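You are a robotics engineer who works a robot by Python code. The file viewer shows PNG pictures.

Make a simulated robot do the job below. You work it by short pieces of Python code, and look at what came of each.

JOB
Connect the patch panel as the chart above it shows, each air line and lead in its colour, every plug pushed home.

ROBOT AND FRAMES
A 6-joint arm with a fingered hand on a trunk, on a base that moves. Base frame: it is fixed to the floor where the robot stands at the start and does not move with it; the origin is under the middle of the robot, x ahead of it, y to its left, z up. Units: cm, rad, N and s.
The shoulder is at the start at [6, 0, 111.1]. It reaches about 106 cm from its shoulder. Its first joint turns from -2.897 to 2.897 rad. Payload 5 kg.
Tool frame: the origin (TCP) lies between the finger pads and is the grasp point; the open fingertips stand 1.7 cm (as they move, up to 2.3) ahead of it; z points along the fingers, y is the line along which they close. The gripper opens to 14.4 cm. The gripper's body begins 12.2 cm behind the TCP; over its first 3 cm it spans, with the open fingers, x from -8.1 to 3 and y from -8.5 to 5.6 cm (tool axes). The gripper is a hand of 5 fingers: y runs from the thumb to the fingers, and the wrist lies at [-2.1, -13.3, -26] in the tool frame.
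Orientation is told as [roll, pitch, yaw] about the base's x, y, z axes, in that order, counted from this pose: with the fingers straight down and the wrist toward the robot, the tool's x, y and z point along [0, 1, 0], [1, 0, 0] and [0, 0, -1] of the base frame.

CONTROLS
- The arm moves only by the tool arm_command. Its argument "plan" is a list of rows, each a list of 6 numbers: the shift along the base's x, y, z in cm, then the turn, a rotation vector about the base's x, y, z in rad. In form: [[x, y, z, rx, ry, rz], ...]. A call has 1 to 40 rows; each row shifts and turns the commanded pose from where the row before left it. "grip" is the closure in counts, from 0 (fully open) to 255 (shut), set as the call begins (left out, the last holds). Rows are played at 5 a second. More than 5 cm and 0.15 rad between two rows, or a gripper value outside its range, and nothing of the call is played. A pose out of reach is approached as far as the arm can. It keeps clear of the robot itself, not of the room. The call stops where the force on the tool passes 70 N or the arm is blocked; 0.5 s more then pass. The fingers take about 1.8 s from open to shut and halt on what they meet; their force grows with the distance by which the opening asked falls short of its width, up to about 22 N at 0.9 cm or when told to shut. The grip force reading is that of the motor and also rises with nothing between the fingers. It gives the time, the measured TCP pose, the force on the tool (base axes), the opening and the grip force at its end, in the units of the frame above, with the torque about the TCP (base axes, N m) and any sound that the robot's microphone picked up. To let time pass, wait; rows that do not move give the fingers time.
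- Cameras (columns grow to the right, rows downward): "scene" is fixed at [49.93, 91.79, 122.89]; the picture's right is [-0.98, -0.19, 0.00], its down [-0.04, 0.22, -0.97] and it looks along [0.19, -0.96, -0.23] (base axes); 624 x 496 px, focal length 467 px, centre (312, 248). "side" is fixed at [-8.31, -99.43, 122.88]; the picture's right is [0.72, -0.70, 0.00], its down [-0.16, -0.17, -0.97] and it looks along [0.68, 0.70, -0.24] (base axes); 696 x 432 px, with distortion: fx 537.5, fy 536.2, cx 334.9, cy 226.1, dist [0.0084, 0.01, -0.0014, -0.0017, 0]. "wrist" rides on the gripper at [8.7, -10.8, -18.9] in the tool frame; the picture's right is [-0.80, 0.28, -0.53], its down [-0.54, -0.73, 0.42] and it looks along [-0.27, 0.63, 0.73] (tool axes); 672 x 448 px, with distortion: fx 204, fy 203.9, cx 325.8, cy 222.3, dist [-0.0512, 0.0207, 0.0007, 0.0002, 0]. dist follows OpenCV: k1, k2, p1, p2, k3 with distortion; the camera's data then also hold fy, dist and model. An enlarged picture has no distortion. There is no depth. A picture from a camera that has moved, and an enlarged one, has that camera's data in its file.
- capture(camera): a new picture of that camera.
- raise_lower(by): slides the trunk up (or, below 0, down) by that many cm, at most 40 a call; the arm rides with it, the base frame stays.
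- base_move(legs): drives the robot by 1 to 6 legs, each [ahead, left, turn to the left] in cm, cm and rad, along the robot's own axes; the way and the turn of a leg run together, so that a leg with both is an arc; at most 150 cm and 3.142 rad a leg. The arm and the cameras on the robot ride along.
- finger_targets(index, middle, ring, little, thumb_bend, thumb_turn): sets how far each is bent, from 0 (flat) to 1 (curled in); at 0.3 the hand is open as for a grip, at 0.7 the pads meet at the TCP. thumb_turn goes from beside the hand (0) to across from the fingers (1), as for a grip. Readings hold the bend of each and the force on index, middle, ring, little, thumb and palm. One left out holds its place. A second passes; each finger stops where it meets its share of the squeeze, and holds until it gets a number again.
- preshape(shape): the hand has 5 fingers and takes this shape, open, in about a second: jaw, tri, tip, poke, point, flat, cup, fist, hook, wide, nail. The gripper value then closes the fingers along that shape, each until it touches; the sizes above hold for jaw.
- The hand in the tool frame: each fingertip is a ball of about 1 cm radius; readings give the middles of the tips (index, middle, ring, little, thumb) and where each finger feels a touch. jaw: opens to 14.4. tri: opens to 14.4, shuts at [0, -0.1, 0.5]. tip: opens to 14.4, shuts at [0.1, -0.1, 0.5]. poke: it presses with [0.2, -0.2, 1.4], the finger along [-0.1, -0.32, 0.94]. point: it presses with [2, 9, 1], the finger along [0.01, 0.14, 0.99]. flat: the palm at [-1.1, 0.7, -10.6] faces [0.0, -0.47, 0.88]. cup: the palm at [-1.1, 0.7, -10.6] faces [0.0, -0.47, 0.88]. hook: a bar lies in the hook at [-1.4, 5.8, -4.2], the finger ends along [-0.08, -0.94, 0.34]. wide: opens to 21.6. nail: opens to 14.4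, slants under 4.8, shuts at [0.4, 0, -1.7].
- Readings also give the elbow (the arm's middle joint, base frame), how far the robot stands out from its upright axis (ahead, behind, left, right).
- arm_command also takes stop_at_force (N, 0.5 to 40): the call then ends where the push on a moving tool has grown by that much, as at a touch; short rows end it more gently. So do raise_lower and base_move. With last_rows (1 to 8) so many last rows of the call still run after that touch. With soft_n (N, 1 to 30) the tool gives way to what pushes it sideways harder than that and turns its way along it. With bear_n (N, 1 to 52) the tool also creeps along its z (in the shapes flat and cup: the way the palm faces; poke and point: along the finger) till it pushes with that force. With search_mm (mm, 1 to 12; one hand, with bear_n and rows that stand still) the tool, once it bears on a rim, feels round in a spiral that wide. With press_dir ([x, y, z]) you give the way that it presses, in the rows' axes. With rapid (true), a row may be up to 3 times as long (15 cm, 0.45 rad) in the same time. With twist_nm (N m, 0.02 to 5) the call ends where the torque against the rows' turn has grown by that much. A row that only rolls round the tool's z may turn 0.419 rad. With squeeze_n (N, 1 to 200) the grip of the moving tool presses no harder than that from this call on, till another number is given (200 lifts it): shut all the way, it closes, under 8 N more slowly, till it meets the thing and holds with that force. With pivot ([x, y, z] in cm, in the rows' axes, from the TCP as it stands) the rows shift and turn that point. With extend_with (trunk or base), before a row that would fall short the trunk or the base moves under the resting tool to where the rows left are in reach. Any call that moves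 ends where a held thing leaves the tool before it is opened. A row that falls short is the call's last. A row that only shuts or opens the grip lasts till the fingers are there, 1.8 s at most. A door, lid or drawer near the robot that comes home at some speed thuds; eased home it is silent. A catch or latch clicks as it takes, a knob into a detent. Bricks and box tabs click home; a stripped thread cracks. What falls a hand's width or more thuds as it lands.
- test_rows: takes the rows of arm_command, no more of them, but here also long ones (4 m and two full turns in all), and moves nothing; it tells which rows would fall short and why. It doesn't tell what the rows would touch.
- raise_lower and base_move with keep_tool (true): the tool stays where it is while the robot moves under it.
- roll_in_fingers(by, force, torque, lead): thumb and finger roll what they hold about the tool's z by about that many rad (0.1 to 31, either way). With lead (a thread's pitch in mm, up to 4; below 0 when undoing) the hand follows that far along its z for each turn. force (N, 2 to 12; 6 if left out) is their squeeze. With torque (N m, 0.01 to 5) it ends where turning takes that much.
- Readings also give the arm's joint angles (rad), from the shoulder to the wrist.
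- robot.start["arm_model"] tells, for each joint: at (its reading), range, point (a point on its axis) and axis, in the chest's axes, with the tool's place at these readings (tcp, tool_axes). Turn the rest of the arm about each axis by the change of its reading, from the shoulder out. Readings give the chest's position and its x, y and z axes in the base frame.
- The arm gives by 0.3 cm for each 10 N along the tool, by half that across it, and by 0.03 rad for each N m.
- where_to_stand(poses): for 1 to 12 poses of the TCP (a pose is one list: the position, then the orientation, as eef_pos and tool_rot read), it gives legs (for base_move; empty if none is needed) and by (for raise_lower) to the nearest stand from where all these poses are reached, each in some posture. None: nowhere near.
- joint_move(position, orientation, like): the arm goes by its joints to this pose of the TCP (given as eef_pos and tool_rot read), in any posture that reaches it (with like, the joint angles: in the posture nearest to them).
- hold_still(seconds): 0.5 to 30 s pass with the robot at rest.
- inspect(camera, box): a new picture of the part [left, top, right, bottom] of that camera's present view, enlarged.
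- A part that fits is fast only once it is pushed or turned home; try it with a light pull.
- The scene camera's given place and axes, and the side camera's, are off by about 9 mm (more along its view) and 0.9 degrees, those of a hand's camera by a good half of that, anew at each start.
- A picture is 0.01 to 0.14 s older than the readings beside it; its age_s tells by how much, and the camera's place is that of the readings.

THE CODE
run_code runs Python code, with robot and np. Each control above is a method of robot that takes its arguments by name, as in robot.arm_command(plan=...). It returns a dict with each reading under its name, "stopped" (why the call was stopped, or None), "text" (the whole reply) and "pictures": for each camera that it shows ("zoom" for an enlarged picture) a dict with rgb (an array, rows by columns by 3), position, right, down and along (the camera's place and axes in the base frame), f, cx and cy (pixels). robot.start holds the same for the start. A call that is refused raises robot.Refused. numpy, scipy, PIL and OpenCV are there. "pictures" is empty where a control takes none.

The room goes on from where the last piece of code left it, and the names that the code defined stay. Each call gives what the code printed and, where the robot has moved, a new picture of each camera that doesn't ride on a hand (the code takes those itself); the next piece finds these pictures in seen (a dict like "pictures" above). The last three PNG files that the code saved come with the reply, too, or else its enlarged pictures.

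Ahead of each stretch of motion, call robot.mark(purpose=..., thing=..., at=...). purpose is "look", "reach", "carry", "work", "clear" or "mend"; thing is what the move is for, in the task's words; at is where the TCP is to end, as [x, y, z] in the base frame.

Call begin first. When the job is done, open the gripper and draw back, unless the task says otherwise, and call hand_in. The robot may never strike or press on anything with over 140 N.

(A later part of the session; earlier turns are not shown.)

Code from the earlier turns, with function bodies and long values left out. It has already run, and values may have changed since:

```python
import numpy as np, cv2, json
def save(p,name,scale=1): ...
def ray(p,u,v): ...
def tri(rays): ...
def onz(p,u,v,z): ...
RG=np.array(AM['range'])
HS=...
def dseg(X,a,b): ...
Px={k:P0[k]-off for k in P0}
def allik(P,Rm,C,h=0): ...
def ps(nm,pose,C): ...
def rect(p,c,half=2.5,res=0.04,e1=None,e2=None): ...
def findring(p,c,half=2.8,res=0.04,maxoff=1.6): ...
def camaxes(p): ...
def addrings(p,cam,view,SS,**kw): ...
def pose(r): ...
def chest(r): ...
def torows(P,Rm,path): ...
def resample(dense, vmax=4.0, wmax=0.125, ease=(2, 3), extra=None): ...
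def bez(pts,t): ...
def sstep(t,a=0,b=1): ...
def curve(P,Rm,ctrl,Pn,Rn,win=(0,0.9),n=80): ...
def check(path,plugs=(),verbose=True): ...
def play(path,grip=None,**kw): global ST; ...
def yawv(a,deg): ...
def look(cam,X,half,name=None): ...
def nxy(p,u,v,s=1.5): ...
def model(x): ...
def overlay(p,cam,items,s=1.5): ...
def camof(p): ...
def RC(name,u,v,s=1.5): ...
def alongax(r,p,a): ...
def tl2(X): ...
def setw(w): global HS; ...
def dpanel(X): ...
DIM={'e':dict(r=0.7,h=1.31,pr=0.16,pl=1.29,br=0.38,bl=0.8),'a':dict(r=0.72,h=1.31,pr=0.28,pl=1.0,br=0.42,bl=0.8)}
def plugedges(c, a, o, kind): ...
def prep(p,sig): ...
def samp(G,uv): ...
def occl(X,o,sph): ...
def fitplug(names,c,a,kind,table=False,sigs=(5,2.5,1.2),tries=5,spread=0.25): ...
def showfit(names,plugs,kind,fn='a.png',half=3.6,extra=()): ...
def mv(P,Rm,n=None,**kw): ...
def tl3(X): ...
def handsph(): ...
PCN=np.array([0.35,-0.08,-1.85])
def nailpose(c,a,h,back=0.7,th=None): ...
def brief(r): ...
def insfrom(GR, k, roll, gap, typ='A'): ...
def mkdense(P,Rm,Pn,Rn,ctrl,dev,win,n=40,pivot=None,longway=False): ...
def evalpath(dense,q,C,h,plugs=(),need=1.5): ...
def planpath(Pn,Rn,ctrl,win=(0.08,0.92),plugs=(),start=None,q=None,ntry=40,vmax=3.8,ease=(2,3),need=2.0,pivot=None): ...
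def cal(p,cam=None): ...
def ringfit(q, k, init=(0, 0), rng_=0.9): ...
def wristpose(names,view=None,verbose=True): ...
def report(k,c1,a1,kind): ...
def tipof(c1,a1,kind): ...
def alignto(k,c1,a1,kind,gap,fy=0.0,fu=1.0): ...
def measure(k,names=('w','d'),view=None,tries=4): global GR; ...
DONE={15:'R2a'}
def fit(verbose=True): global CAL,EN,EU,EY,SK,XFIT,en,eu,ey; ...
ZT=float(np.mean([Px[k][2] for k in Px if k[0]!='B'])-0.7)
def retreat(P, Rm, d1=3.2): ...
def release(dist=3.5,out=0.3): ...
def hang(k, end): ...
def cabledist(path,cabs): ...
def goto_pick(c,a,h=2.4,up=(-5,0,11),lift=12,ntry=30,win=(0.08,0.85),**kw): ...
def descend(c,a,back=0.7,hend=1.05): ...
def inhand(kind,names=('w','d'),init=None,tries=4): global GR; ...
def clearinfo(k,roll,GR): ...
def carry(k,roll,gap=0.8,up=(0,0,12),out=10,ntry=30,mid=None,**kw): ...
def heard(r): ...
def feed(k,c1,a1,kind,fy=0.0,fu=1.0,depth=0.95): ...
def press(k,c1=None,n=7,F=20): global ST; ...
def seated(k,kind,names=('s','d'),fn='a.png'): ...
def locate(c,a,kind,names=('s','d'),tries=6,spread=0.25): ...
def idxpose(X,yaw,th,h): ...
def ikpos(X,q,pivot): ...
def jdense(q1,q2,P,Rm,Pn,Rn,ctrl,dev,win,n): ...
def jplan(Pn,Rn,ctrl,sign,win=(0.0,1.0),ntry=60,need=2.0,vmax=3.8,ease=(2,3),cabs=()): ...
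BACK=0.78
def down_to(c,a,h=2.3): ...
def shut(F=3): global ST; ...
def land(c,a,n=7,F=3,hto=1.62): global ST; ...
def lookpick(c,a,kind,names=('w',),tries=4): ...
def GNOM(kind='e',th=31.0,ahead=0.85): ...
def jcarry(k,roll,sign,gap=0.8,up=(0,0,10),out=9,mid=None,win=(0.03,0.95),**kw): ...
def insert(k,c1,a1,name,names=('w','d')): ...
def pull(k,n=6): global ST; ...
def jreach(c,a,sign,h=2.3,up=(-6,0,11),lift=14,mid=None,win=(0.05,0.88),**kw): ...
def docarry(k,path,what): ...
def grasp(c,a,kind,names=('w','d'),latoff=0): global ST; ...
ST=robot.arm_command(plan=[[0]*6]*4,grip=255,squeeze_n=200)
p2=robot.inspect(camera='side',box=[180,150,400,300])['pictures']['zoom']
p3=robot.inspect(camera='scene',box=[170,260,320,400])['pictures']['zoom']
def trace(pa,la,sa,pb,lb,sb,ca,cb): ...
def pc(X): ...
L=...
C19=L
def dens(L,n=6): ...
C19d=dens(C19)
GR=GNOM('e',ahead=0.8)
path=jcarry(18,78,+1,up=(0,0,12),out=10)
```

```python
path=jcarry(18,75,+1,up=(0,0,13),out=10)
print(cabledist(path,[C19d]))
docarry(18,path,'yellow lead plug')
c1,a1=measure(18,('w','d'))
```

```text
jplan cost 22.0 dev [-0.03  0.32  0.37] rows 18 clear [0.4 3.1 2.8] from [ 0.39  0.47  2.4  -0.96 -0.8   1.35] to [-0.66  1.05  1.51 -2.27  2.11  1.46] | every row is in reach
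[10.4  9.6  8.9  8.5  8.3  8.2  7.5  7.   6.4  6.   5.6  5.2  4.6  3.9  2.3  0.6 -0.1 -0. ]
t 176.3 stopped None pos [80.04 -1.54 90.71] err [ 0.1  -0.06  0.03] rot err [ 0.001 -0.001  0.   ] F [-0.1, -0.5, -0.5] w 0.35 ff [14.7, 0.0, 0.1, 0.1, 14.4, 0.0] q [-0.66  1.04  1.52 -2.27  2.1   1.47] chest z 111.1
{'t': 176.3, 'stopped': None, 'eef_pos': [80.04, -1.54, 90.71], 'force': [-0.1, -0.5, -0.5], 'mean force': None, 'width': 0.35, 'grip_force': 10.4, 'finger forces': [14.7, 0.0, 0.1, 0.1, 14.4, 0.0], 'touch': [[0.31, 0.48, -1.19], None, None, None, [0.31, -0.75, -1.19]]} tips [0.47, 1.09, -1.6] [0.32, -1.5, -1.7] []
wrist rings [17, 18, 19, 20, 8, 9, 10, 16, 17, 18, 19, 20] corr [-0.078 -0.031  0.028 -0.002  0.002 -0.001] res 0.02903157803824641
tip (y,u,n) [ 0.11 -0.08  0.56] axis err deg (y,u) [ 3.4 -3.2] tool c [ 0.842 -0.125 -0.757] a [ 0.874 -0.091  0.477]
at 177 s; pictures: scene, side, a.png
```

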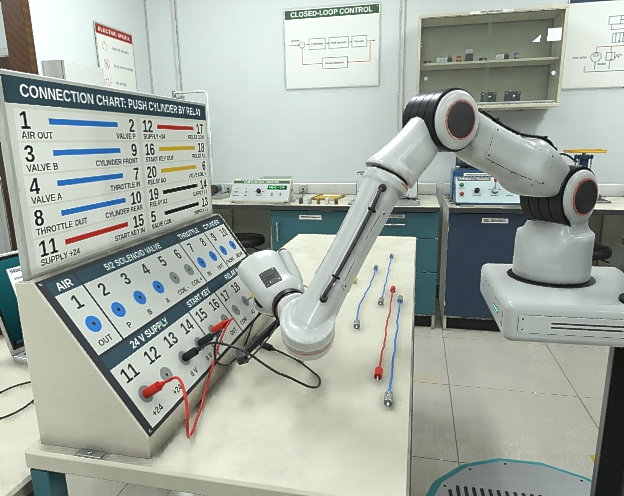

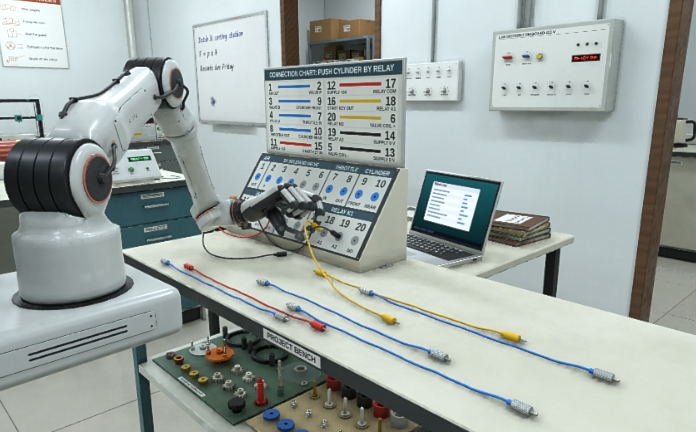

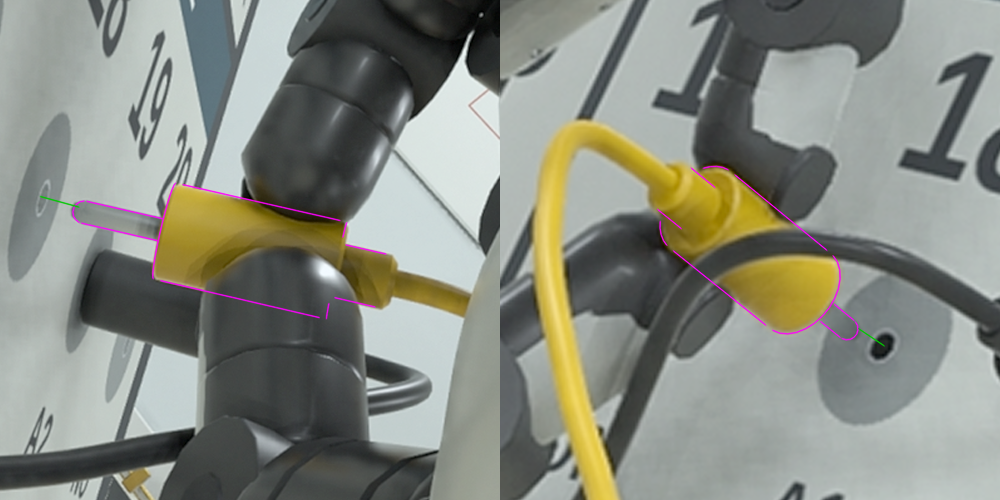

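```python
def gotsnap(hd): return any('snap' in x or 'click' in x for x in hd)
def insert2(k,c1,a1,fy=0.0,fu=0.0,F=20,depth=0.95):
    kind=GR['kind'];d=feed(k,c1,a1,kind,fy,fu,depth)
    if d<0.42: print('NOT IN HOLE');return False
    hd=press(k,n=8,F=F)
    if not gotsnap(hd): hd=press(k,n=5,F=F+4)
    if not gotsnap(hd): print('NO SNAP');return False
    pull(k);return True
ok=insert2(18,c1,a1)
def check_in(k,names):
    P,Rm=pose(ST);X=SK[k]+EN*2
    for n,cam in (('w','wrist'),('s','scene'),('d','side')):
        if n in names: look(cam,X,4,n)
    D=DIM[GR['kind']];c2,a2,s=fitplug(list(names),SK[k]+EN*(D['h']+0.15),-EN,GR['kind'],tries=3,spread=0.15);report(k,c2,a2,GR['kind'])
    showfit(list(names),[(c2,a2)],GR['kind'],extra=[[SK[k],SK[k]+EN*0.6]],half=3.6);return c2,a2
c2,a2=check_in(18,('w','d'))
```

```text
t 178.9 stopped stopped in row 9: the force on the tool changed by as much as was asked; the commanded pose now lies on the row's line, as far along as the tool got pos [80.97 -1.59 89.74] err [-0.28 -0.03 -0.08] rot err [-0.    -0.     0.002] F [2.5, -0.3, -2.0] w 0.24 ff [17.9, 0.0, 0.0, 0.0, 16.7, 0.0] q [-0.65  1.07  1.48 -2.27  2.09  1.47] chest z 111.09
depth by arm 0.76 F -3.2 [-0.03, 0.0, 0.0] []
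press: F 16.3 moved -0.69 M [0.11, -0.48, 0.07] ff [30.1, 0.0, 0.0, 0.0, 20.9, 0.0] stopped None []
press: F 23.3 moved -0.06 M [0.16, -0.6, 0.14] ff [34.7, 0.0, 0.1, 0.1, 22.1, 0.0] stopped None []
NO SNAP
tip (y,u,n) [-0.25 -0.1  -0.91] axis err deg (y,u) [-3.  -2.9] tool c [ 0.225 -0.07  -0.885] a [ 0.81  -0.073  0.582]
at 182 s; pictures: scene, side, a.png
```

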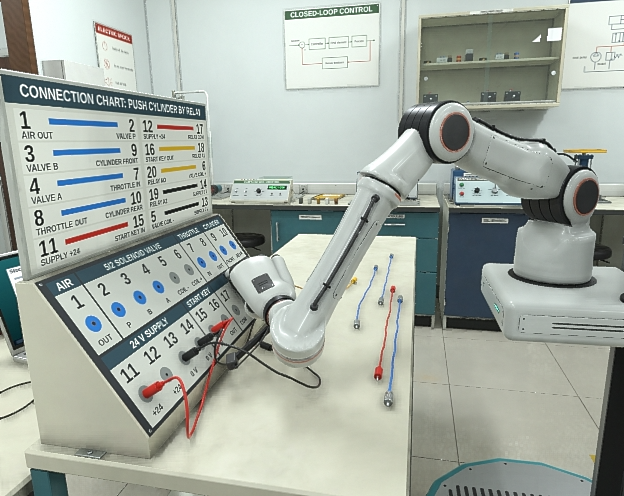

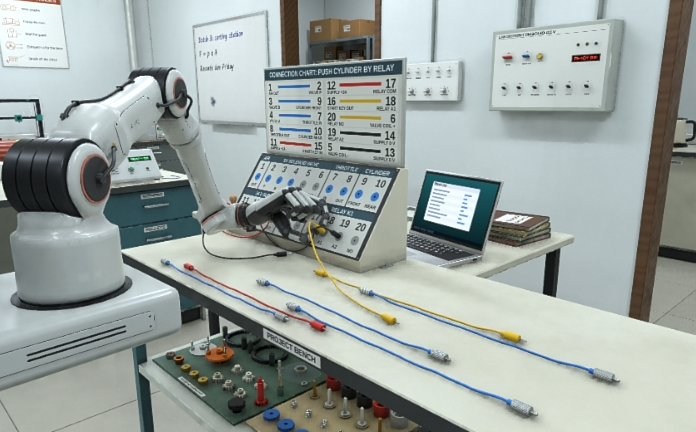

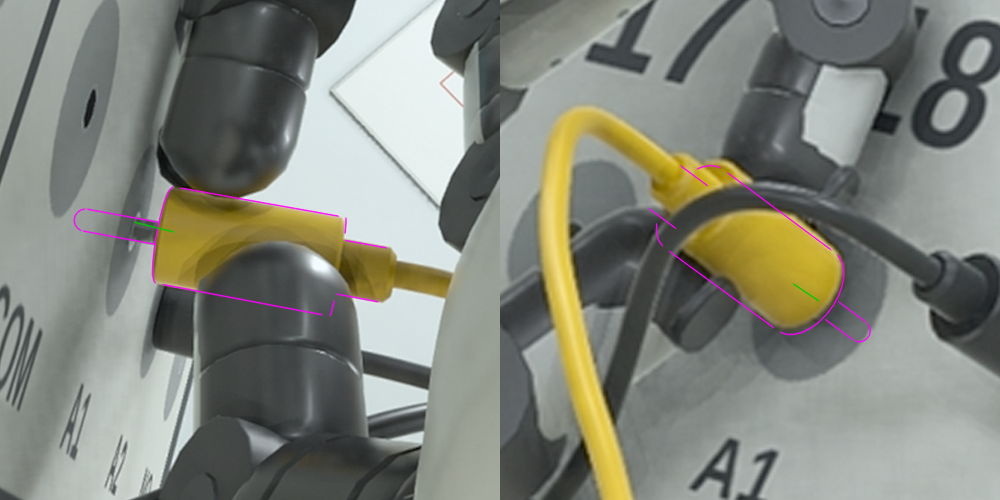

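```python
print(ST['text'])
F=np.array(ST['force']);P,Rm=pose(ST);print('F y,u,n',F@EY,F@EU,F@EN,'tool',Rm.T@F)
for t in (ST['fingertips'][0],ST['fingertips'][4],ST['touch'][0],ST['touch'][4]):
    X=P+Rm@t-SK[18];print(t,np.array([X@EY,X@EU,X@EN]).round(2))
X=P+HS[:,:3]@Rm.T;print((dpanel(X)-HS[:,3]).round(1))
p=robot.capture(camera='wrist')['pictures']['wrist'];save(p,'b.png',1.6)
p=look('scene',SK[18]+EN*3+EY*6,10);save(p,'c.png',1.4)
```

```text
t: 181.8
eef_pos: [81.73, -1.44, 89.51]
tool_rot: [-0.616, -0.941, -0.52]
force: [-16.6, 0.8, 16.9]
mean force: [-14.45, 1.29, 16.14]
moment: [0.16, -0.6, 0.14]
width: 0.28
grip_force: 21.8
shape: nail
bend: [0.74, 1.0, 1.0, 1.0, 0.54, 1.0]
finger forces: [34.7, 0.0, 0.1, 0.1, 22.1, 0.0]
fingertips: [[1.3, 1.06, -1.45], [-1.22, -0.28, -8.43], [-3.57, -0.58, -9.25], [-5.34, -0.77, -9.98], [-0.12, -1.41, -1.88]]
touch: [[1.01, 0.5, -0.56], -, -, -, [-0.06, -0.7, -0.99]]
joint angles: [-0.642, 1.101, 0.0, 1.44, -2.281, 2.096, 1.473]
elbow: [44.69, 7.24, 123.56]
joints allow a turn about the tool's z of: [0.873, -3.491]
trunk travel left (down, up): [-52.0, 7.0]
robot x, y, heading: [11.87, -12.97, 0.002]
stands out: [75.1, 31.9, 42.8, 31.9]
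chest position: [11.96, -12.62, 111.08]
chest axes: [[1.0, 0.0002, 0.0008], [-0.0002, 1.0, -0.0014], [-0.0008, 0.0014, 1.0]]
F y,u,n 0.29638166419230344 4.266579672050274 23.313482275524137 tool [-18.829   4.939 -13.524]
[1.3, 1.06, -1.45] [0.57 1.43 1.16]
[-0.12, -1.41, -1.88] [ 0.9  -1.1   2.49]
[1.01, 0.5, -0.56] [-0.15  0.65  0.91]
[-0.06, -0.7, -0.99] [ 0.  -0.6  2. ]
[ 1.1  1.1  2.4  3.7  5.   1.1  0.9  3.1  4.   5.6  3.9  3.7  6.2  6.1  6.2  9.2  8.9 10.5 11.5  9.   7.1 10.5  5.6  7.5  8.3  9.1  9.8  1.8  5.8]
at 182 s; pictures: b.png, c.png
```

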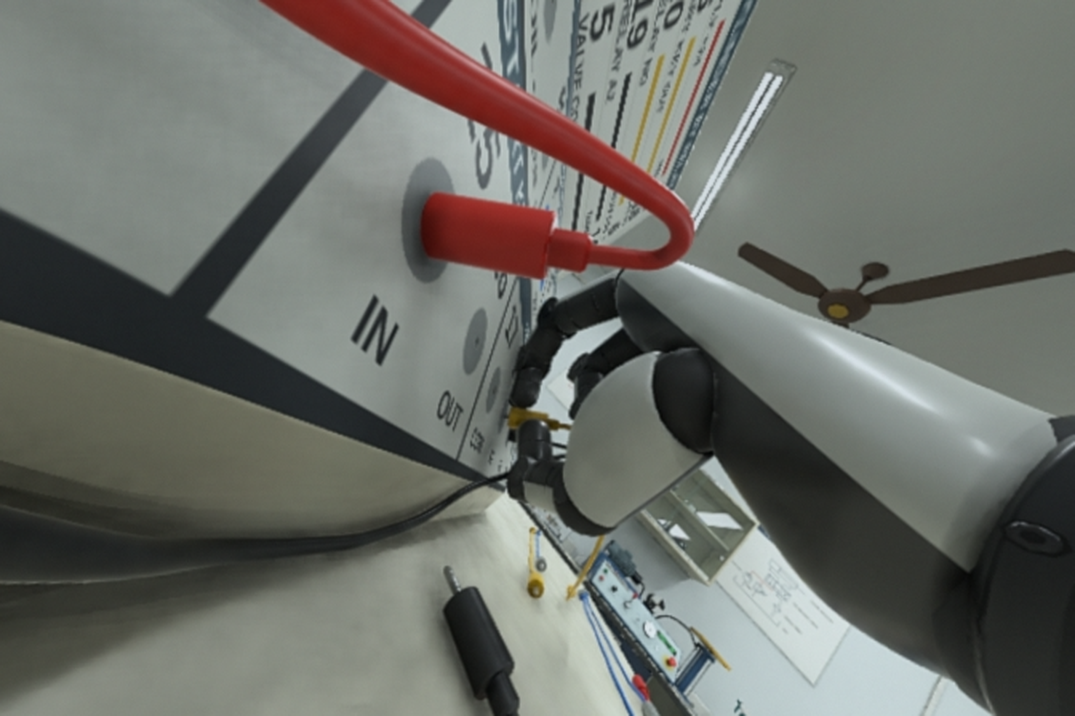

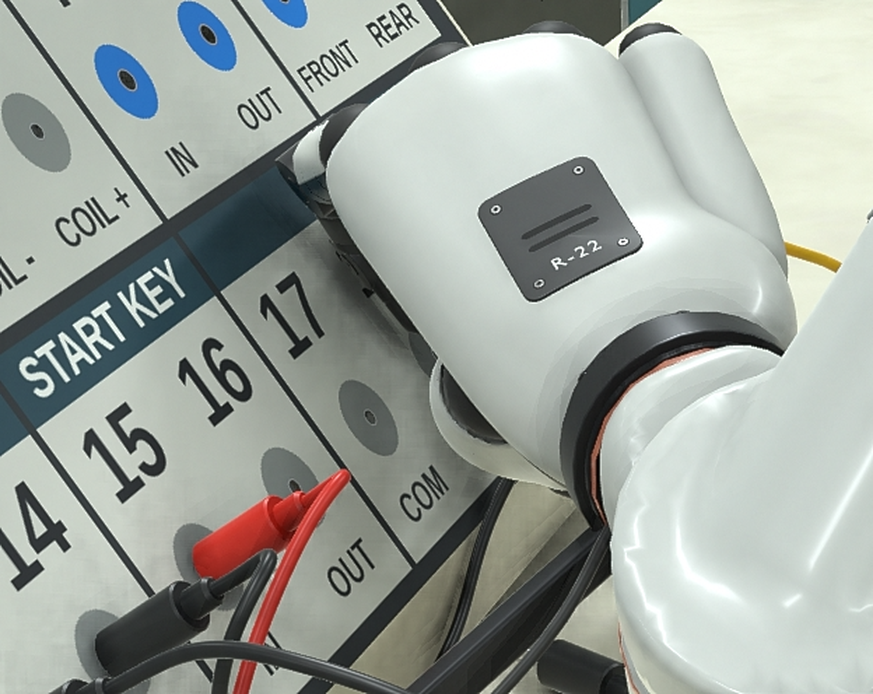

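```python
print(DIM,PCN,BACK)
def recentre(k,cplug,w=0.25,ahead=0.8,grip=222,ylat=0.0,purpose='mend',rows=3):
    P,Rm=pose(ST);at=Rm.T@(-EN);wt=np.array([0,0,1.]);wt-=at*(wt@at);wt/=np.linalg.norm(wt)
    Pn=cplug-Rm@(PCN+at*ahead+wt*w+np.array([0,ylat,0]))
    robot.mark(purpose=purpose,thing='plug in socket %d'%k,at=[float(x) for x in Pn])
    play([(P+(Pn-P)*f,Rm) for f in (0.15,0.45,0.8,1,1)[-(rows+2):]],grip=grip);print('shift (y,u,n)',np.array([(Pn-P)@EY,(Pn-P)@EU,(Pn-P)@EN]).round(2),'at',at,ST['fingertips'][0],ST['fingertips'][4])
D=DIM['e']
cpl=SK[18]+EN*(D['h']+D['pl']-0.9)-EY*0.12-EU*0.03
P,Rm=pose(ST);at=Rm.T@(-EN);wt=np.array([0,0,1.]);wt-=at*(wt@at);wt/=np.linalg.norm(wt);Pn=cpl-Rm@(PCN+at*0.8+wt*0.25);print(np.array([(Pn-P)@EY,(Pn-P)@EU,(Pn-P)@EN]).round(2),at)
```

```text
{'e': {'r': 0.7, 'h': 1.27, 'pr': 0.16, 'pl': 1.37, 'br': 0.38, 'bl': 0.8}, 'a': {'r': 0.72, 'h': 1.27, 'pr': 0.28, 'pl': 1.05, 'br': 0.42, 'bl': 0.8}} [ 0.35 -0.08 -1.85] 0.78
[-0.62 -0.22  0.41] [ 0.847 -0.04   0.53 ]
at 182 s; pictures: none, as the robot has not moved
```

```python
def recentre(k,cplug,w=0.25,ahead=0.8,grip=222,ylat=0.0,purpose='mend'):
    P,Rm=pose(ST);at=Rm.T@(-EN);wt=np.array([0,0,1.]);wt-=at*(wt@at);wt/=np.linalg.norm(wt)
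    Pn=cplug-Rm@(PCN+at*ahead+wt*w+np.array([0,ylat,0]));sp=EN*(np.array(ST['force'])@EN)/66
    robot.mark(purpose=purpose,thing='plug in socket %d'%k,at=[float(x) for x in Pn])
    play([(P+sp*g+(Pn-P)*f,Rm) for f,g in ((0,0.6),(0.1,1),(0.5,1),(0.9,1),(1,1))],grip=grip)
    d=pose(ST)[0]-Pn;print('left (y,u,n)',np.array([d@EY,d@EU,d@EN]).round(2),ST['fingertips'][0],ST['fingertips'][4])
recentre(18,cpl)
c2,a2=check_in(18,('w','d'))
```

```text
t 183.2 stopped None pos [81.54 -2.18 89.21] err [ 0.58 -0.14 -0.56] rot err [-0.006  0.026  0.   ] F [0.1, 0.2, 1.3] w 2.0 ff [0.1, 0.0, 0.1, 0.1, 0.0, 0.0] q [-0.64  1.09  1.47 -2.27  2.08  1.48] chest z 111.15
left (y,u,n) [-0.13 -0.12 -0.44] [0.43, 2.14, -1.58] [0.31, -2.09, -1.87]
tip (y,u,n) [-0.23 -0.03 -0.86] axis err deg (y,u) [-0.8  1.6] tool c [ 0.505 -0.049 -1.53 ] a [0.85  0.015 0.526]
at 183 s; pictures: scene, side, a.png
```

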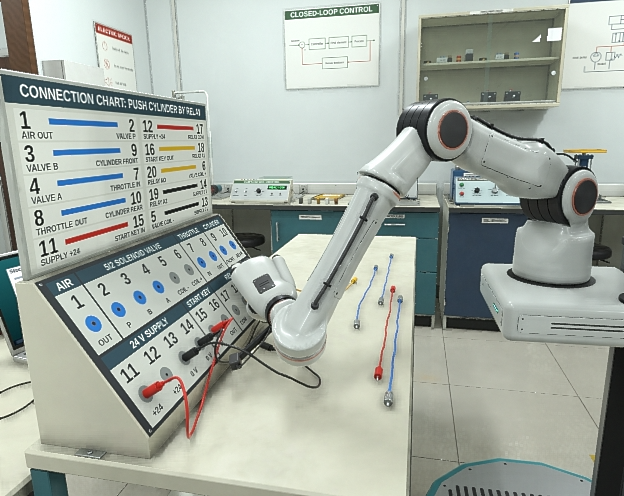

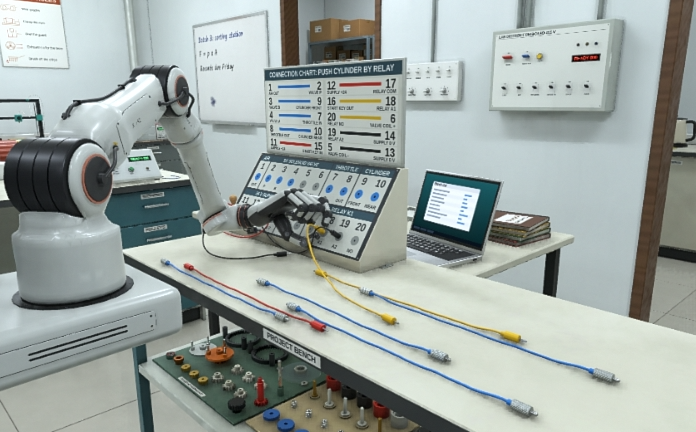

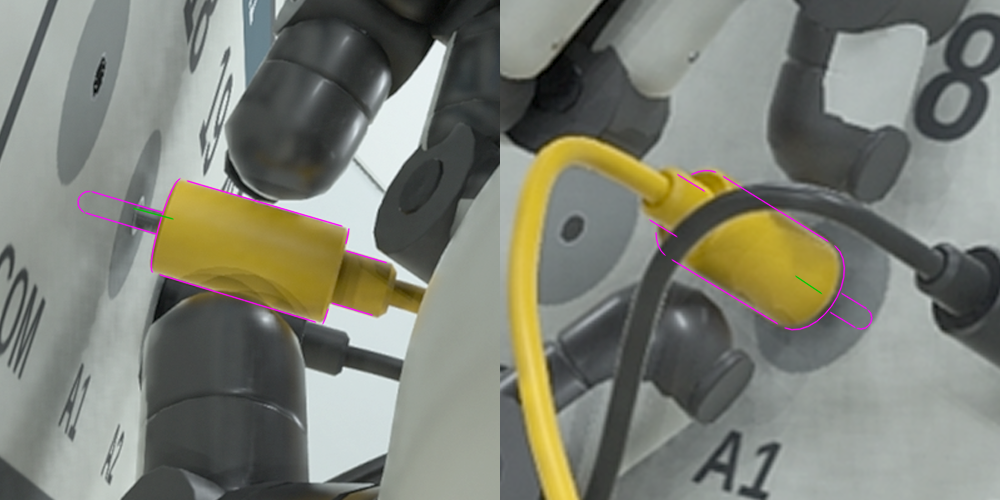

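```python
P,Rm=pose(ST)
play([(P+EN*0.3+EY*0.03,Rm),(P+EN*0.55+EY*0.05,Rm)])
robot.mark(purpose='work',thing='yellow plug into socket 18',at=[float(x) for x in P-EN*0.1])
ST=robot.arm_command(plan=[[0]*6]*2,grip=255,squeeze_n=200);brief(ST)
hd=press(18,n=7,F=20);print(ST['fingertips'][0],ST['fingertips'][4])
if gotsnap(hd): pull(18)
c2,a2=check_in(18,('w','d'))
```

```text
t 184.0 stopped None pos [80.97 -1.99 89.52] err [-0.12  0.13 -0.01] rot err [0. 0. 0.] F [-1.6, 0.9, -0.6] w 2.0 ff [0.0, 0.1, 0.0, 0.0, 0.0, 0.1] q [-0.64  1.07  1.49 -2.27  2.08  1.48] chest z 111.15
{'t': 185.5, 'stopped': None, 'eef_pos': [81.0, -2.0, 89.5], 'force': [0.1, -0.1, 0.8], 'mean force': [-0.39, -0.43, 0.55], 'width': 0.76, 'grip_force': 21.6, 'finger forces': [19.6, 0.0, 0.0, 0.1, 19.3, 0.1], 'touch': [[0.5, 0.56, -1.67], None, None, None, [0.33, -0.71, -1.77]]} tips [0.38, 1.32, -1.63] [0.2, -1.52, -1.8] []
press: F 15.9 moved -0.69 M [0.14, -0.14, 0.19] ff [21.5, 0.1, 0.0, 0.0, 20.4, 0.0] stopped None ['heard: snap']
[0.38, 1.32, -1.63] [0.19, -1.51, -1.9]
pull: F -3.6 moved 0.37 []
tip (y,u,n) [-0.05 -0.05 -1.21] axis err deg (y,u) [-0.5  0.5] tool c [ 1.104 -0.016 -1.294] a [ 0.854 -0.003  0.521]
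at 189 s; pictures: scene, side, a.png
```

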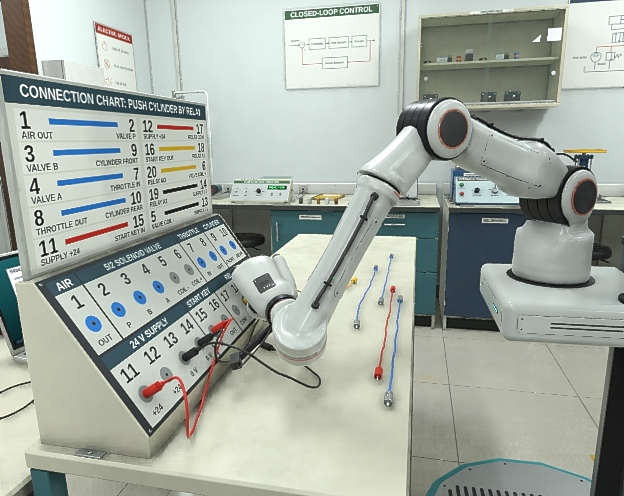

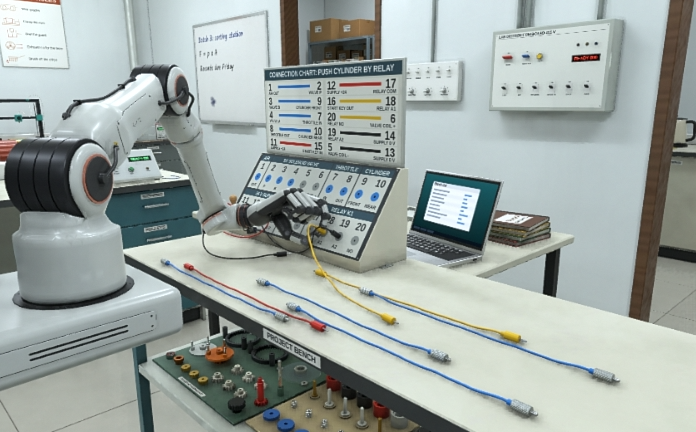

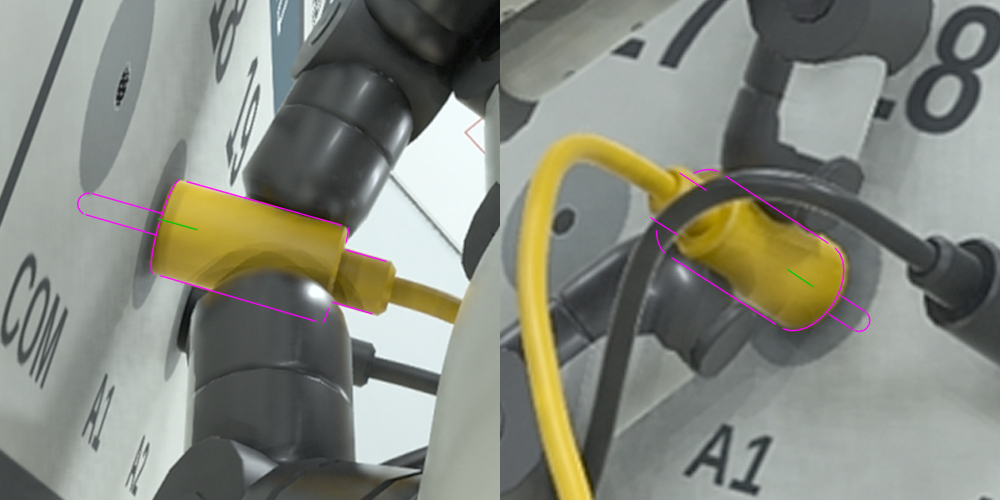

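```python
release();DONE[18]='Y1a';seated(18,'e',('w','d'),fn='q.png')
sd=robot.capture(camera='side')['pictures']['side'];g=onz(cal(sd,'side'),388,319,ZT+0.7);print(g)
c,a=locate(g,np.array([0.1,-1.,0]),'e',('s','d'),tries=8,spread=0.4)
```

```text
t 191.8 stopped None pos [78.91  0.52 91.92] err [ 0.13  0.1  -0.04] rot err [-0.    -0.     0.002] F [0.0, -0.1, 0.6] w 2.45 ff [0.1, 0.0, 0.0, 0.0, 0.1, 0.0] q [-0.7   1.02  1.52 -2.26  2.13  1.42] chest z 111.1
[ 62.967 -39.102  82.695]
plug [ 63.152 -39.103  82.695] [-0.137 -0.991  0.   ] yaw -97.9 score 50
at 192 s; pictures: scene, side, q.png, a.png
```

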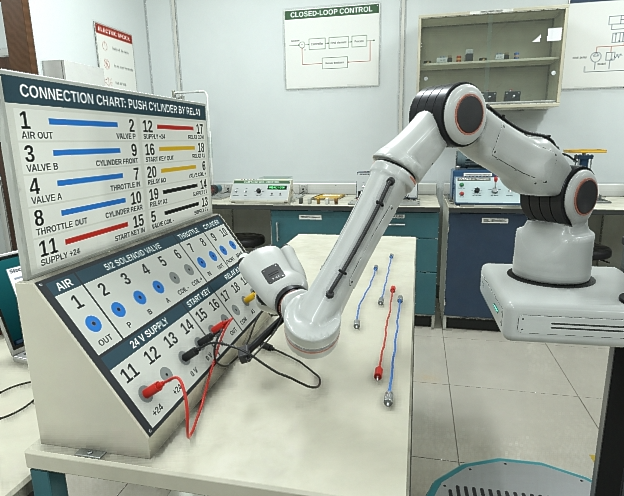

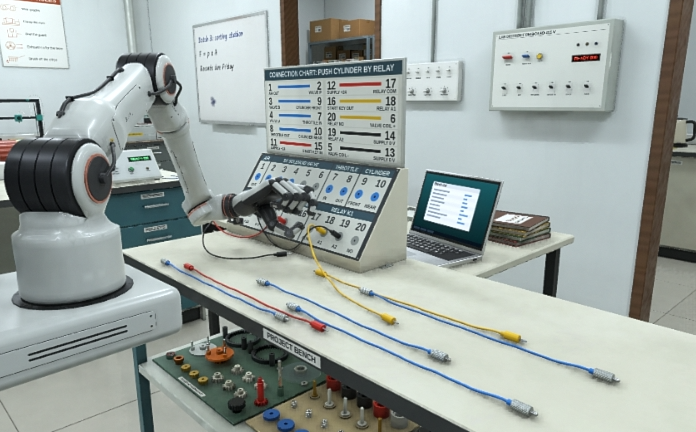

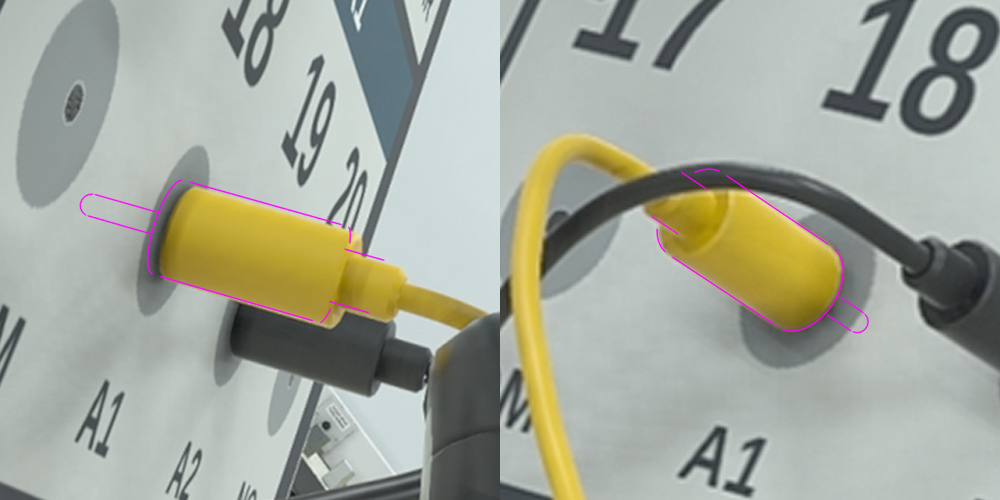

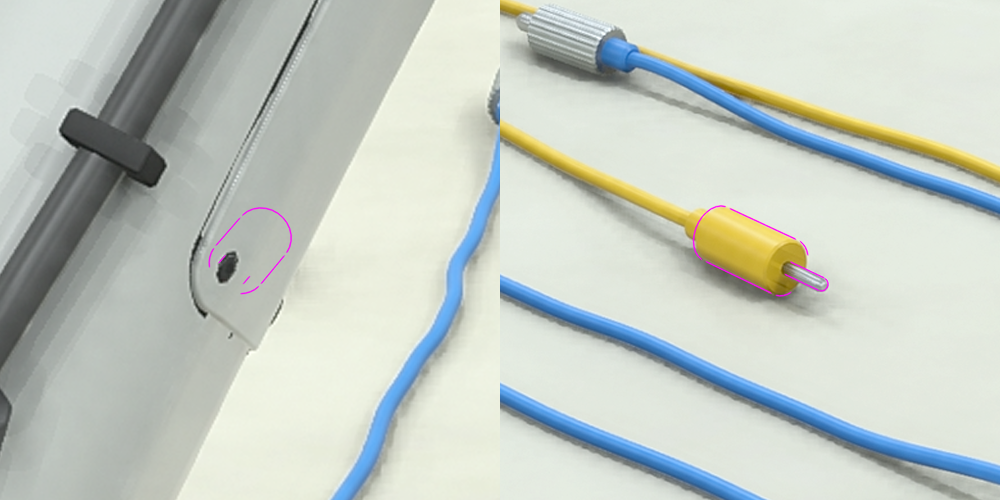

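```python
c,a=locate(c,a,'e',('d',),tries=4,spread=0.2)
ps('pick Y1b',nailpose(c,a,1.3,BACK),chest(ST)[0])
C18=dens(hang(18,(66,-18,ZT)))
path=jreach(c,a,+1,up=(-12,4,13),lift=15)
print(cabledist(path,[C19d,C18]))
for P_,R_ in path[::3]: print((P_+R_@PCN).round(1),R_[:,2].round(2))
```

```text
plug [ 63.144 -39.105  82.695] [-0.137 -0.991  0.   ] yaw -97.9 score 44
pick Y1b           [ 0.21  0.92  1.46 -1.04  1.78  2.94]
jplan cost 30.4 dev [-0.38  0.56 -0.26] rows 24 clear [1.4 4.7 2. ] from [-0.7   1.02  1.52 -2.26  2.13  1.42] to [ 0.21  0.9   1.46 -1.05  1.79  2.92] | every row is in reach
[ 1.7  3.9  5.8  6.8  7.3  7.6  8.   8.5  8.9  8.8  6.9  5.2  4.1  3.8  4.5  6.1  7.9  9.8 11.8 13.8 15.6 15.8 15.  14.5]
[77.6  2.5 93.7] [ 0.28 -0.83 -0.48]
[71.4 -2.4 98.9] [ 0.23 -0.85 -0.48]
[ 68.5 -10.2  99.5] [ 0.11 -0.86 -0.5 ]
[ 66.8 -17.5  98.6] [-0.02 -0.84 -0.55]
[ 65.6 -24.5  96.8] [-0.12 -0.77 -0.62]
[ 64.6 -30.5  94.3] [-0.14 -0.68 -0.72]
[ 64.  -34.8  91.3] [-0.09 -0.59 -0.8 ]
[ 63.4 -37.7  87.4] [-0.04 -0.53 -0.85]
at 192 s; pictures: scene, side, a.png
```

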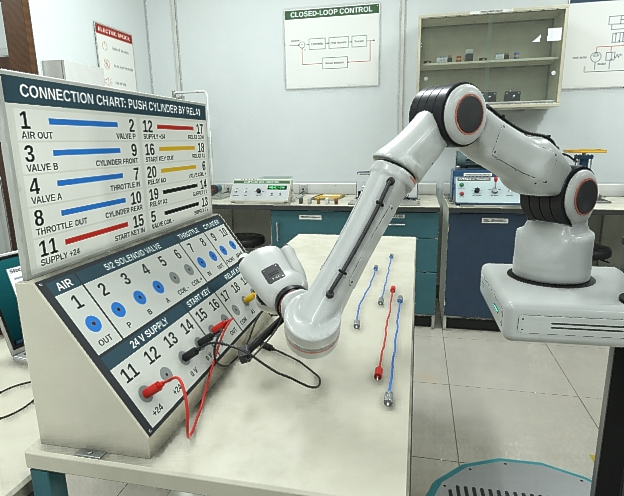

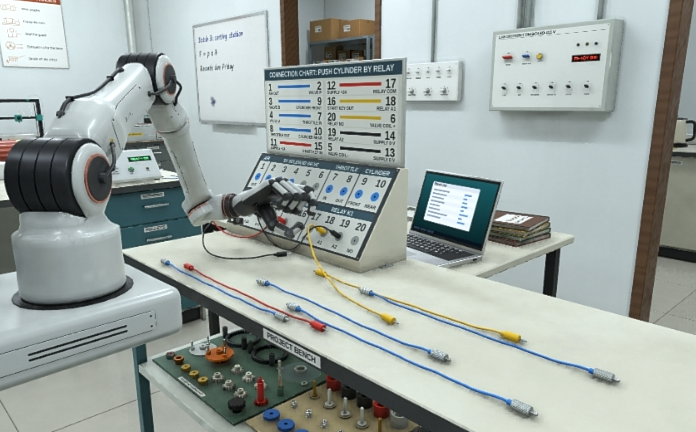

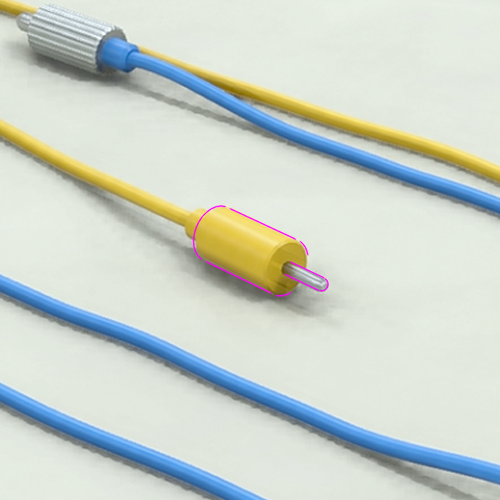

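```python
L13=trace(p2,[(232,217),(195,232),(160,268),(135,300),(124,335),(135,372),(170,397),(220,408),(290,406),(385,394)],1.3,p3,[(225,470),(260,450),(305,440),(370,450),(450,478),(520,520),(600,578),(660,606),(740,645),(800,673),(845,677),(867,650),(850,612),(800,570),(760,540),(700,512),(625,476)],1.5,'side','scene')
print(L13.round(1));C13=dens(L13)
P,Rm=pose(ST);print('cam',P+Rm@HS[27,:3])
print(cabledist([(P,Rm)]+path,[C13]))
for P_,R_ in path[:8]: print((P_+R_@HS[27,:3]).round(1))
```

```text
[[75.  29.4 92.3]
 [72.  29.9 91.5]
 [68.8 29.8 89.3]
 [66.  28.9 87.5]
 [64.  27.3 85.6]
 [62.9 24.2 83.6]
 [63.1 20.  82.6]
 [64.8 16.5 82.2]
 [68.1 12.9 82.3]
 [73.8  9.6 82.7]]
cam [74.562 25.57  89.224]
[ 1.8  2.   2.4  4.8  7.4  9.4 10.  10.9 11.2 11.3 11.5 11.9 12.7 14.3 16.4 18.9 21.6 24.3 26.9 29.4 31.8 33.9 35.3 34.7 34.2]
[73.2 25.7 90.2]
[71.  25.4 92.2]
[70.2 23.8 94.5]
[70.8 21.4 96.1]
[71.9 18.7 97.2]
[73.4 15.9 98.2]
[74.9 12.8 99.1]
[ 76.4   9.6 100. ]
at 192 s; pictures: none, as the robot has not moved
```

```python
robot.mark(purpose='reach',thing='second plug of the yellow lead',at=[float(x) for x in path[-1][0]])
play(path,grip=217)
c,a=lookpick(c,a,'e')
def nbclear(c,a,skip=()):
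    Pn,Rn=nailpose(c,a,1.3,BACK);setw(2.5);X=Pn+HS[:,:3]@Rn.T
    for nm in Px:
        if nm in skip or nm in DONE.values(): continue
        d=dseg(X,Px[nm]-[0,2.2,0],Px[nm]+[0,2.4,0])-0.72-HS[:,3]
        if d.min()<3: print(nm,d.min().round(2),d.argmin())
nbclear(c,a,('Y1b',))
```

```text
t 197.8 stopped None pos [ 62.81 -38.8   82.69] err [-0.27  0.2   0.15] rot err [-0.002 -0.004 -0.005] F [-0.7, 0.4, -0.1] w 2.09 ff [0.0, 0.0, 0.0, 0.0, 0.0, 0.1] q [ 0.2   0.88  1.49 -1.04  1.78  2.94] chest z 111.05
plug [ 63.032 -39.162  82.695] [-0.205 -0.979  0.   ] score 35 pinch rel (along,lat,h) [-1.    0.26  2.45] yaw off 3.7
at 198 s; pictures: scene, side, p.png
```

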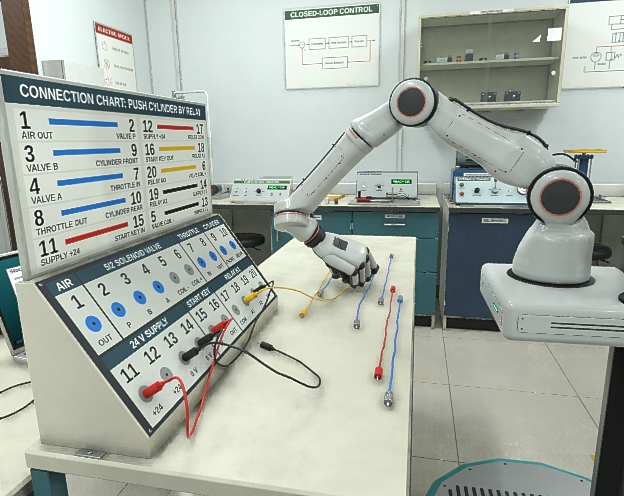

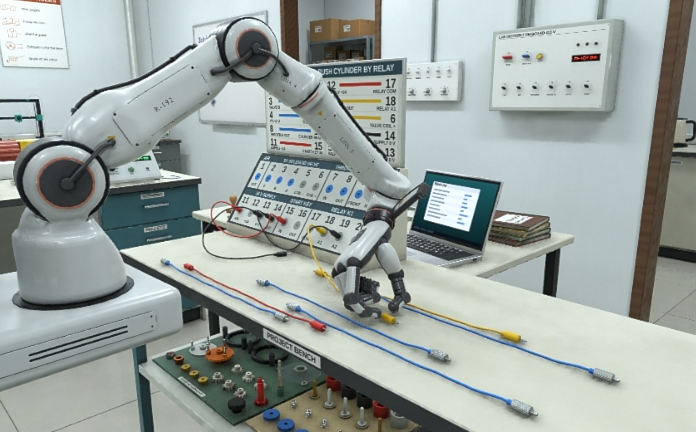

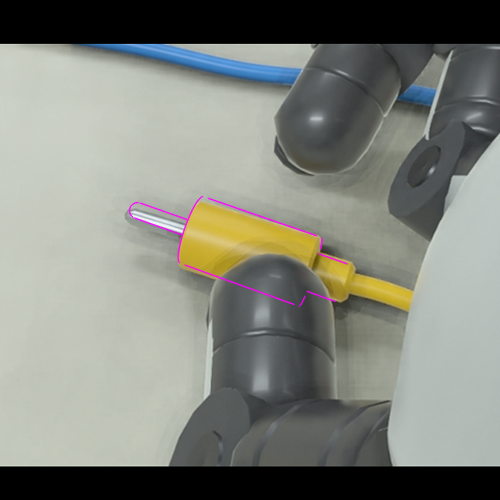

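```python
print(RG[6])
look('side',c,4,'d')
c2,a2,s=fitplug(['w','d'],c,a,'e',table=True,tries=5,spread=0.12,sigs=(3,1.5));print(c2,a2,s)
a=a2;c=(c+c2)/2
robot.mark(purpose='reach',thing='second plug of the yellow lead',at=[float(x) for x in nailpose(c,a,1.3,BACK)[0]])
grasp(c,a,'e',('w','d'))
```

```text
[-3.002  3.002]
[ 63.083 -39.162  82.695] [-0.137 -0.991  0.   ] 78.78059910818851
landed h 1.29 along -0.69 lat 0.13 F [-0.1, 1.1, 6.1] [0.22, 0.05, 0.63] ff [2.6, 0.0, 0.0, 0.0, 2.3, 0.0] touch [[-0.28, 1.35, -0.66], None, None, None, [-0.3, -2.17, -0.75]]
{'t': 200.5, 'stopped': None, 'eef_pos': [62.92, -39.04, 81.45], 'force': [-0.3, 1.1, 2.0], 'mean force': [-0.02, 0.33, 2.17], 'width': 0.96, 'grip_force': 3.5, 'finger forces': [2.5, 0.1, 0.1, 0.0, 3.0, 0.0], 'touch': [[0.35, 0.62, -1.34], None, None, None, [-0.04, -1.25, -1.41]]} tips [0.57, 1.39, -1.56] [0.37, -1.72, -1.87] []
at 201 s; pictures: scene, side, a.png
```

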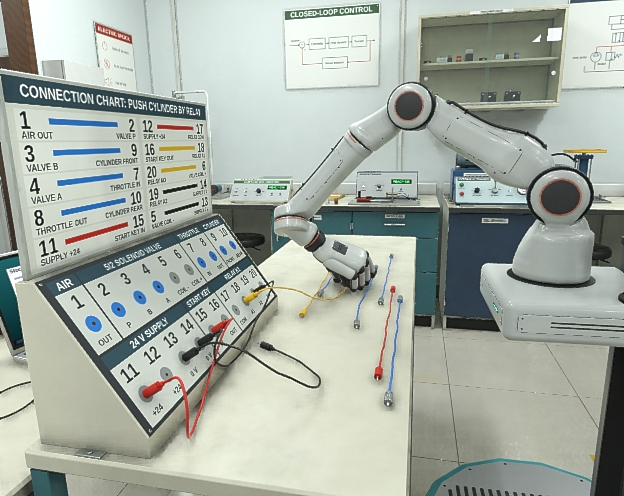

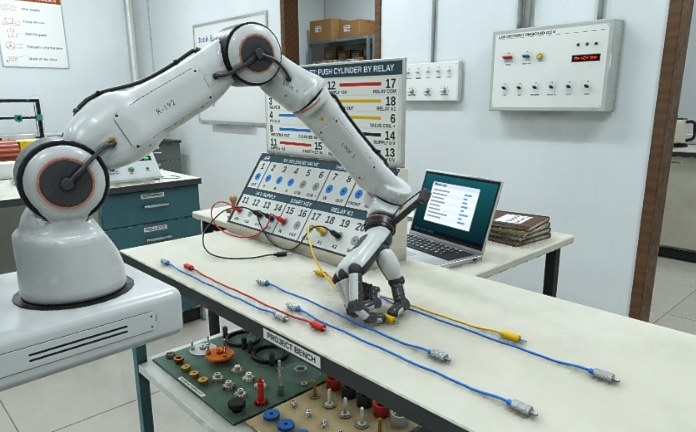

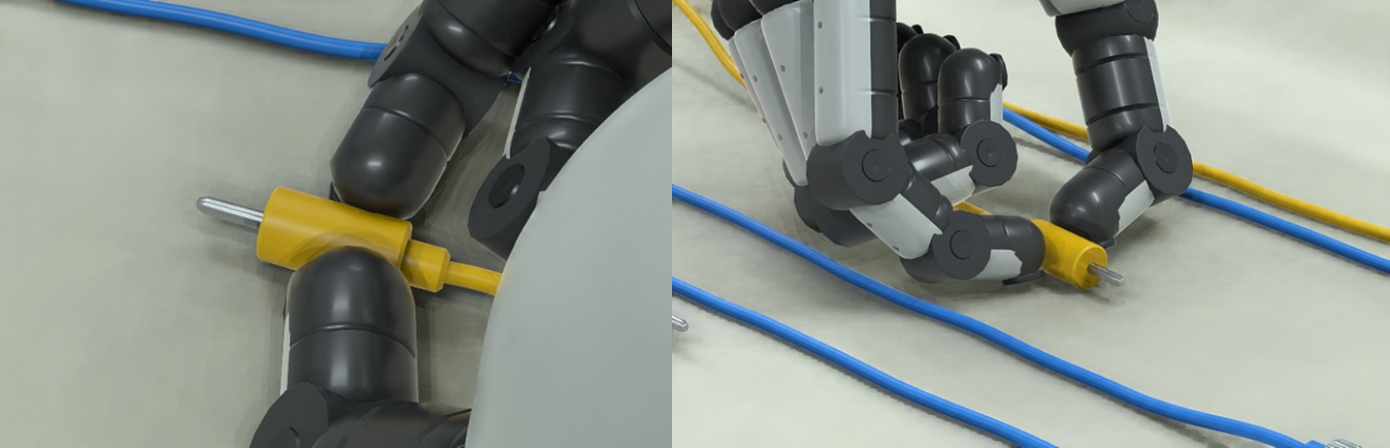

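```python
GR=GNOM('e',th=30,ahead=0.75)
for r in (-70,-75,-85,-95): 
    clearinfo(16,r,GR);print(cabledist([insfrom(GR,16,r,-1.3)],[C19d]),cabledist([insfrom(GR,16,r,-1.3)],[C18]))
path=jcarry(16,-80,+1,up=(0,5,13),out=11,mid=[(62,-10,99)])
print(cabledist(path,[C19d]))
for P_,R_ in path[::3]: print((P_+R_@PCN).round(1),R_[:,2].round(2),(R_@GR['a']).round(2))
```

```text
16 -70 panel 0.5(1) cam 0.7 table 3.3(2) {18: 0.2} [-0.14  0.78  1.39  0.18  1.32  1.69]  [-0.14  0.78  1.39 -2.22 -1.32 -0.71]
[-1.1] [0.2]
16 -75 panel 0.5(1) cam 0.7 table 2.9(2) {18: 0.8} [-0.11  0.77  1.44  0.29  1.28  1.66]  [-0.11  0.77  1.44 -2.14 -1.28 -0.77]
[-1.2] [0.7]
16 -85 panel 0.5(1) cam 0.7 table 2.3(2) {18: 0.3} [-0.07  0.76  1.53  0.51  1.23  1.56]  [-0.07  0.76  1.53 -1.96 -1.23 -0.9 ]
[-0.2] [0.5]
16 -95 panel 0.5(1) cam 0.7 table 1.8(2) {18: 0.4} [-0.03  0.76  1.62  0.73  1.21  1.44]  [-0.03  0.76  1.62 -1.75 -1.21 -1.04]
[-1.1] [-0.3]
jplan cost 24.1 dev [ 0.05 -0.02 -0.18] rows 20 clear [0.3 3.  2.6] from [ 0.21  0.91  1.48 -1.03  1.77  2.95] to [-0.09  0.69  1.57  0.41  1.24  1.61] | every row is in reach
[14.9 16.8 19.3 21.1 21.1 20.3 18.1 16.1 14.4 12.7 10.9  9.6  9.   8.3  7.7  6.7  5.6  3.4  1.7  0.8]
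[ 63.1 -37.8  84.6] [-0.06 -0.53 -0.85] [-0.1  -0.99  0.04]
[ 63.1 -31.   91.2] [ 0.09 -0.28 -0.96] [ 0.05 -0.97 -0.24]
[ 63.7 -23.   94.6] [ 0.23  0.04 -0.97] [ 0.27 -0.83 -0.48]
[ 65.1 -14.1  96.6] [ 0.31  0.35 -0.88] [ 0.49 -0.6  -0.63]
[67.9 -4.  97.4] [ 0.34  0.62 -0.71] [ 0.67 -0.32 -0.66]
[72.8  5.6 96.1] [ 0.33  0.79 -0.52] [ 0.78 -0.1  -0.62]
[79.2 10.1 92. ] [ 0.35  0.84 -0.41] [ 0.82 -0.02 -0.58]
at 201 s; pictures: scene, side
```

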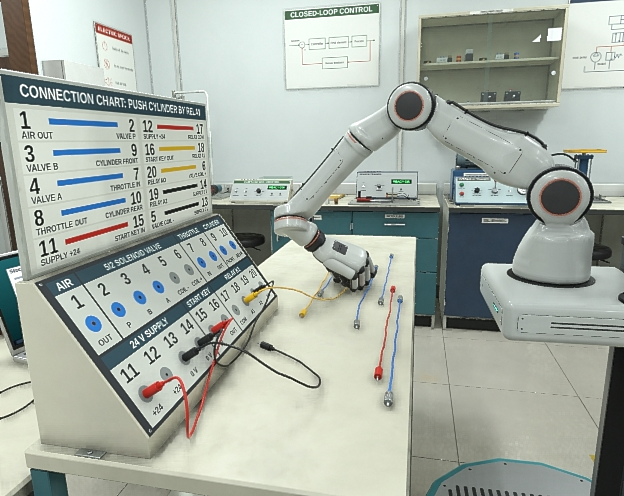

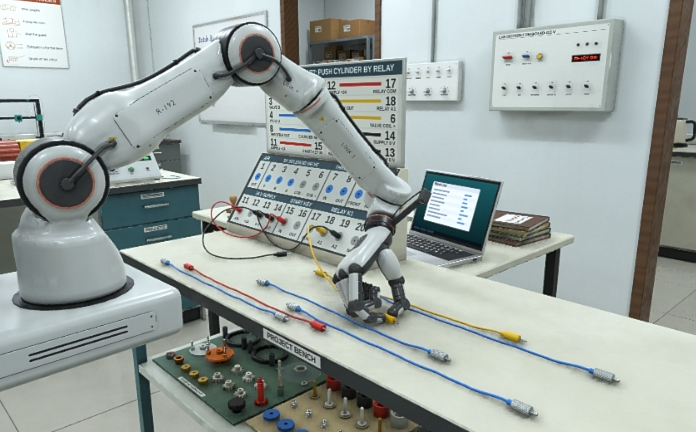

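```python
GR=GNOM('e',th=31,ahead=0.75)
path=jcarry(16,-77,+1,up=(0,5,13),out=11,mid=[(62,-10,99)])
docarry(16,path,'yellow lead plug')
c1,a1=measure(16,('w','s'))
```

```text
jplan cost 23.8 dev [ 0.05 -0.02 -0.18] rows 20 clear [0.3 3.  2.7] from [ 0.21  0.91  1.48 -1.03  1.77  2.95] to [-0.11  0.68  1.56  0.35  1.23  1.66] | every row is in reach
t 205.4 stopped None pos [80.29 11.84 90.23] err [-0.02  0.03 -0.32] rot err [-0.005  0.007  0.003] F [0.4, -0.2, -0.4] w 0.53 ff [13.9, 0.0, 0.0, 0.0, 13.7, 0.0] q [-0.12  0.69  1.54  0.34  1.24  1.66] chest z 111.14
{'t': 205.4, 'stopped': None, 'eef_pos': [80.29, 11.84, 90.23], 'force': [0.4, -0.2, -0.4], 'mean force': None, 'width': 0.53, 'grip_force': 10.3, 'finger forces': [13.9, 0.0, 0.0, 0.0, 13.7, 0.0], 'touch': [[0.25, 0.5, -1.34], None, None, None, [0.33, -0.7, -1.3]]} tips [0.47, 1.2, -1.61] [0.35, -1.52, -1.79] []
wrist rings [15, 16, 17, 18] corr [ 0.062  0.152  0.148  0.001 -0.    -0.002] res 0.006395337970386716
tip (y,u,n) [ 0.35 -0.15  0.48] axis err deg (y,u) [ 2.8 -1.1] tool c [ 0.695 -0.311 -0.671] a [ 0.829 -0.019  0.559]
at 206 s; pictures: scene, side, a.png
```

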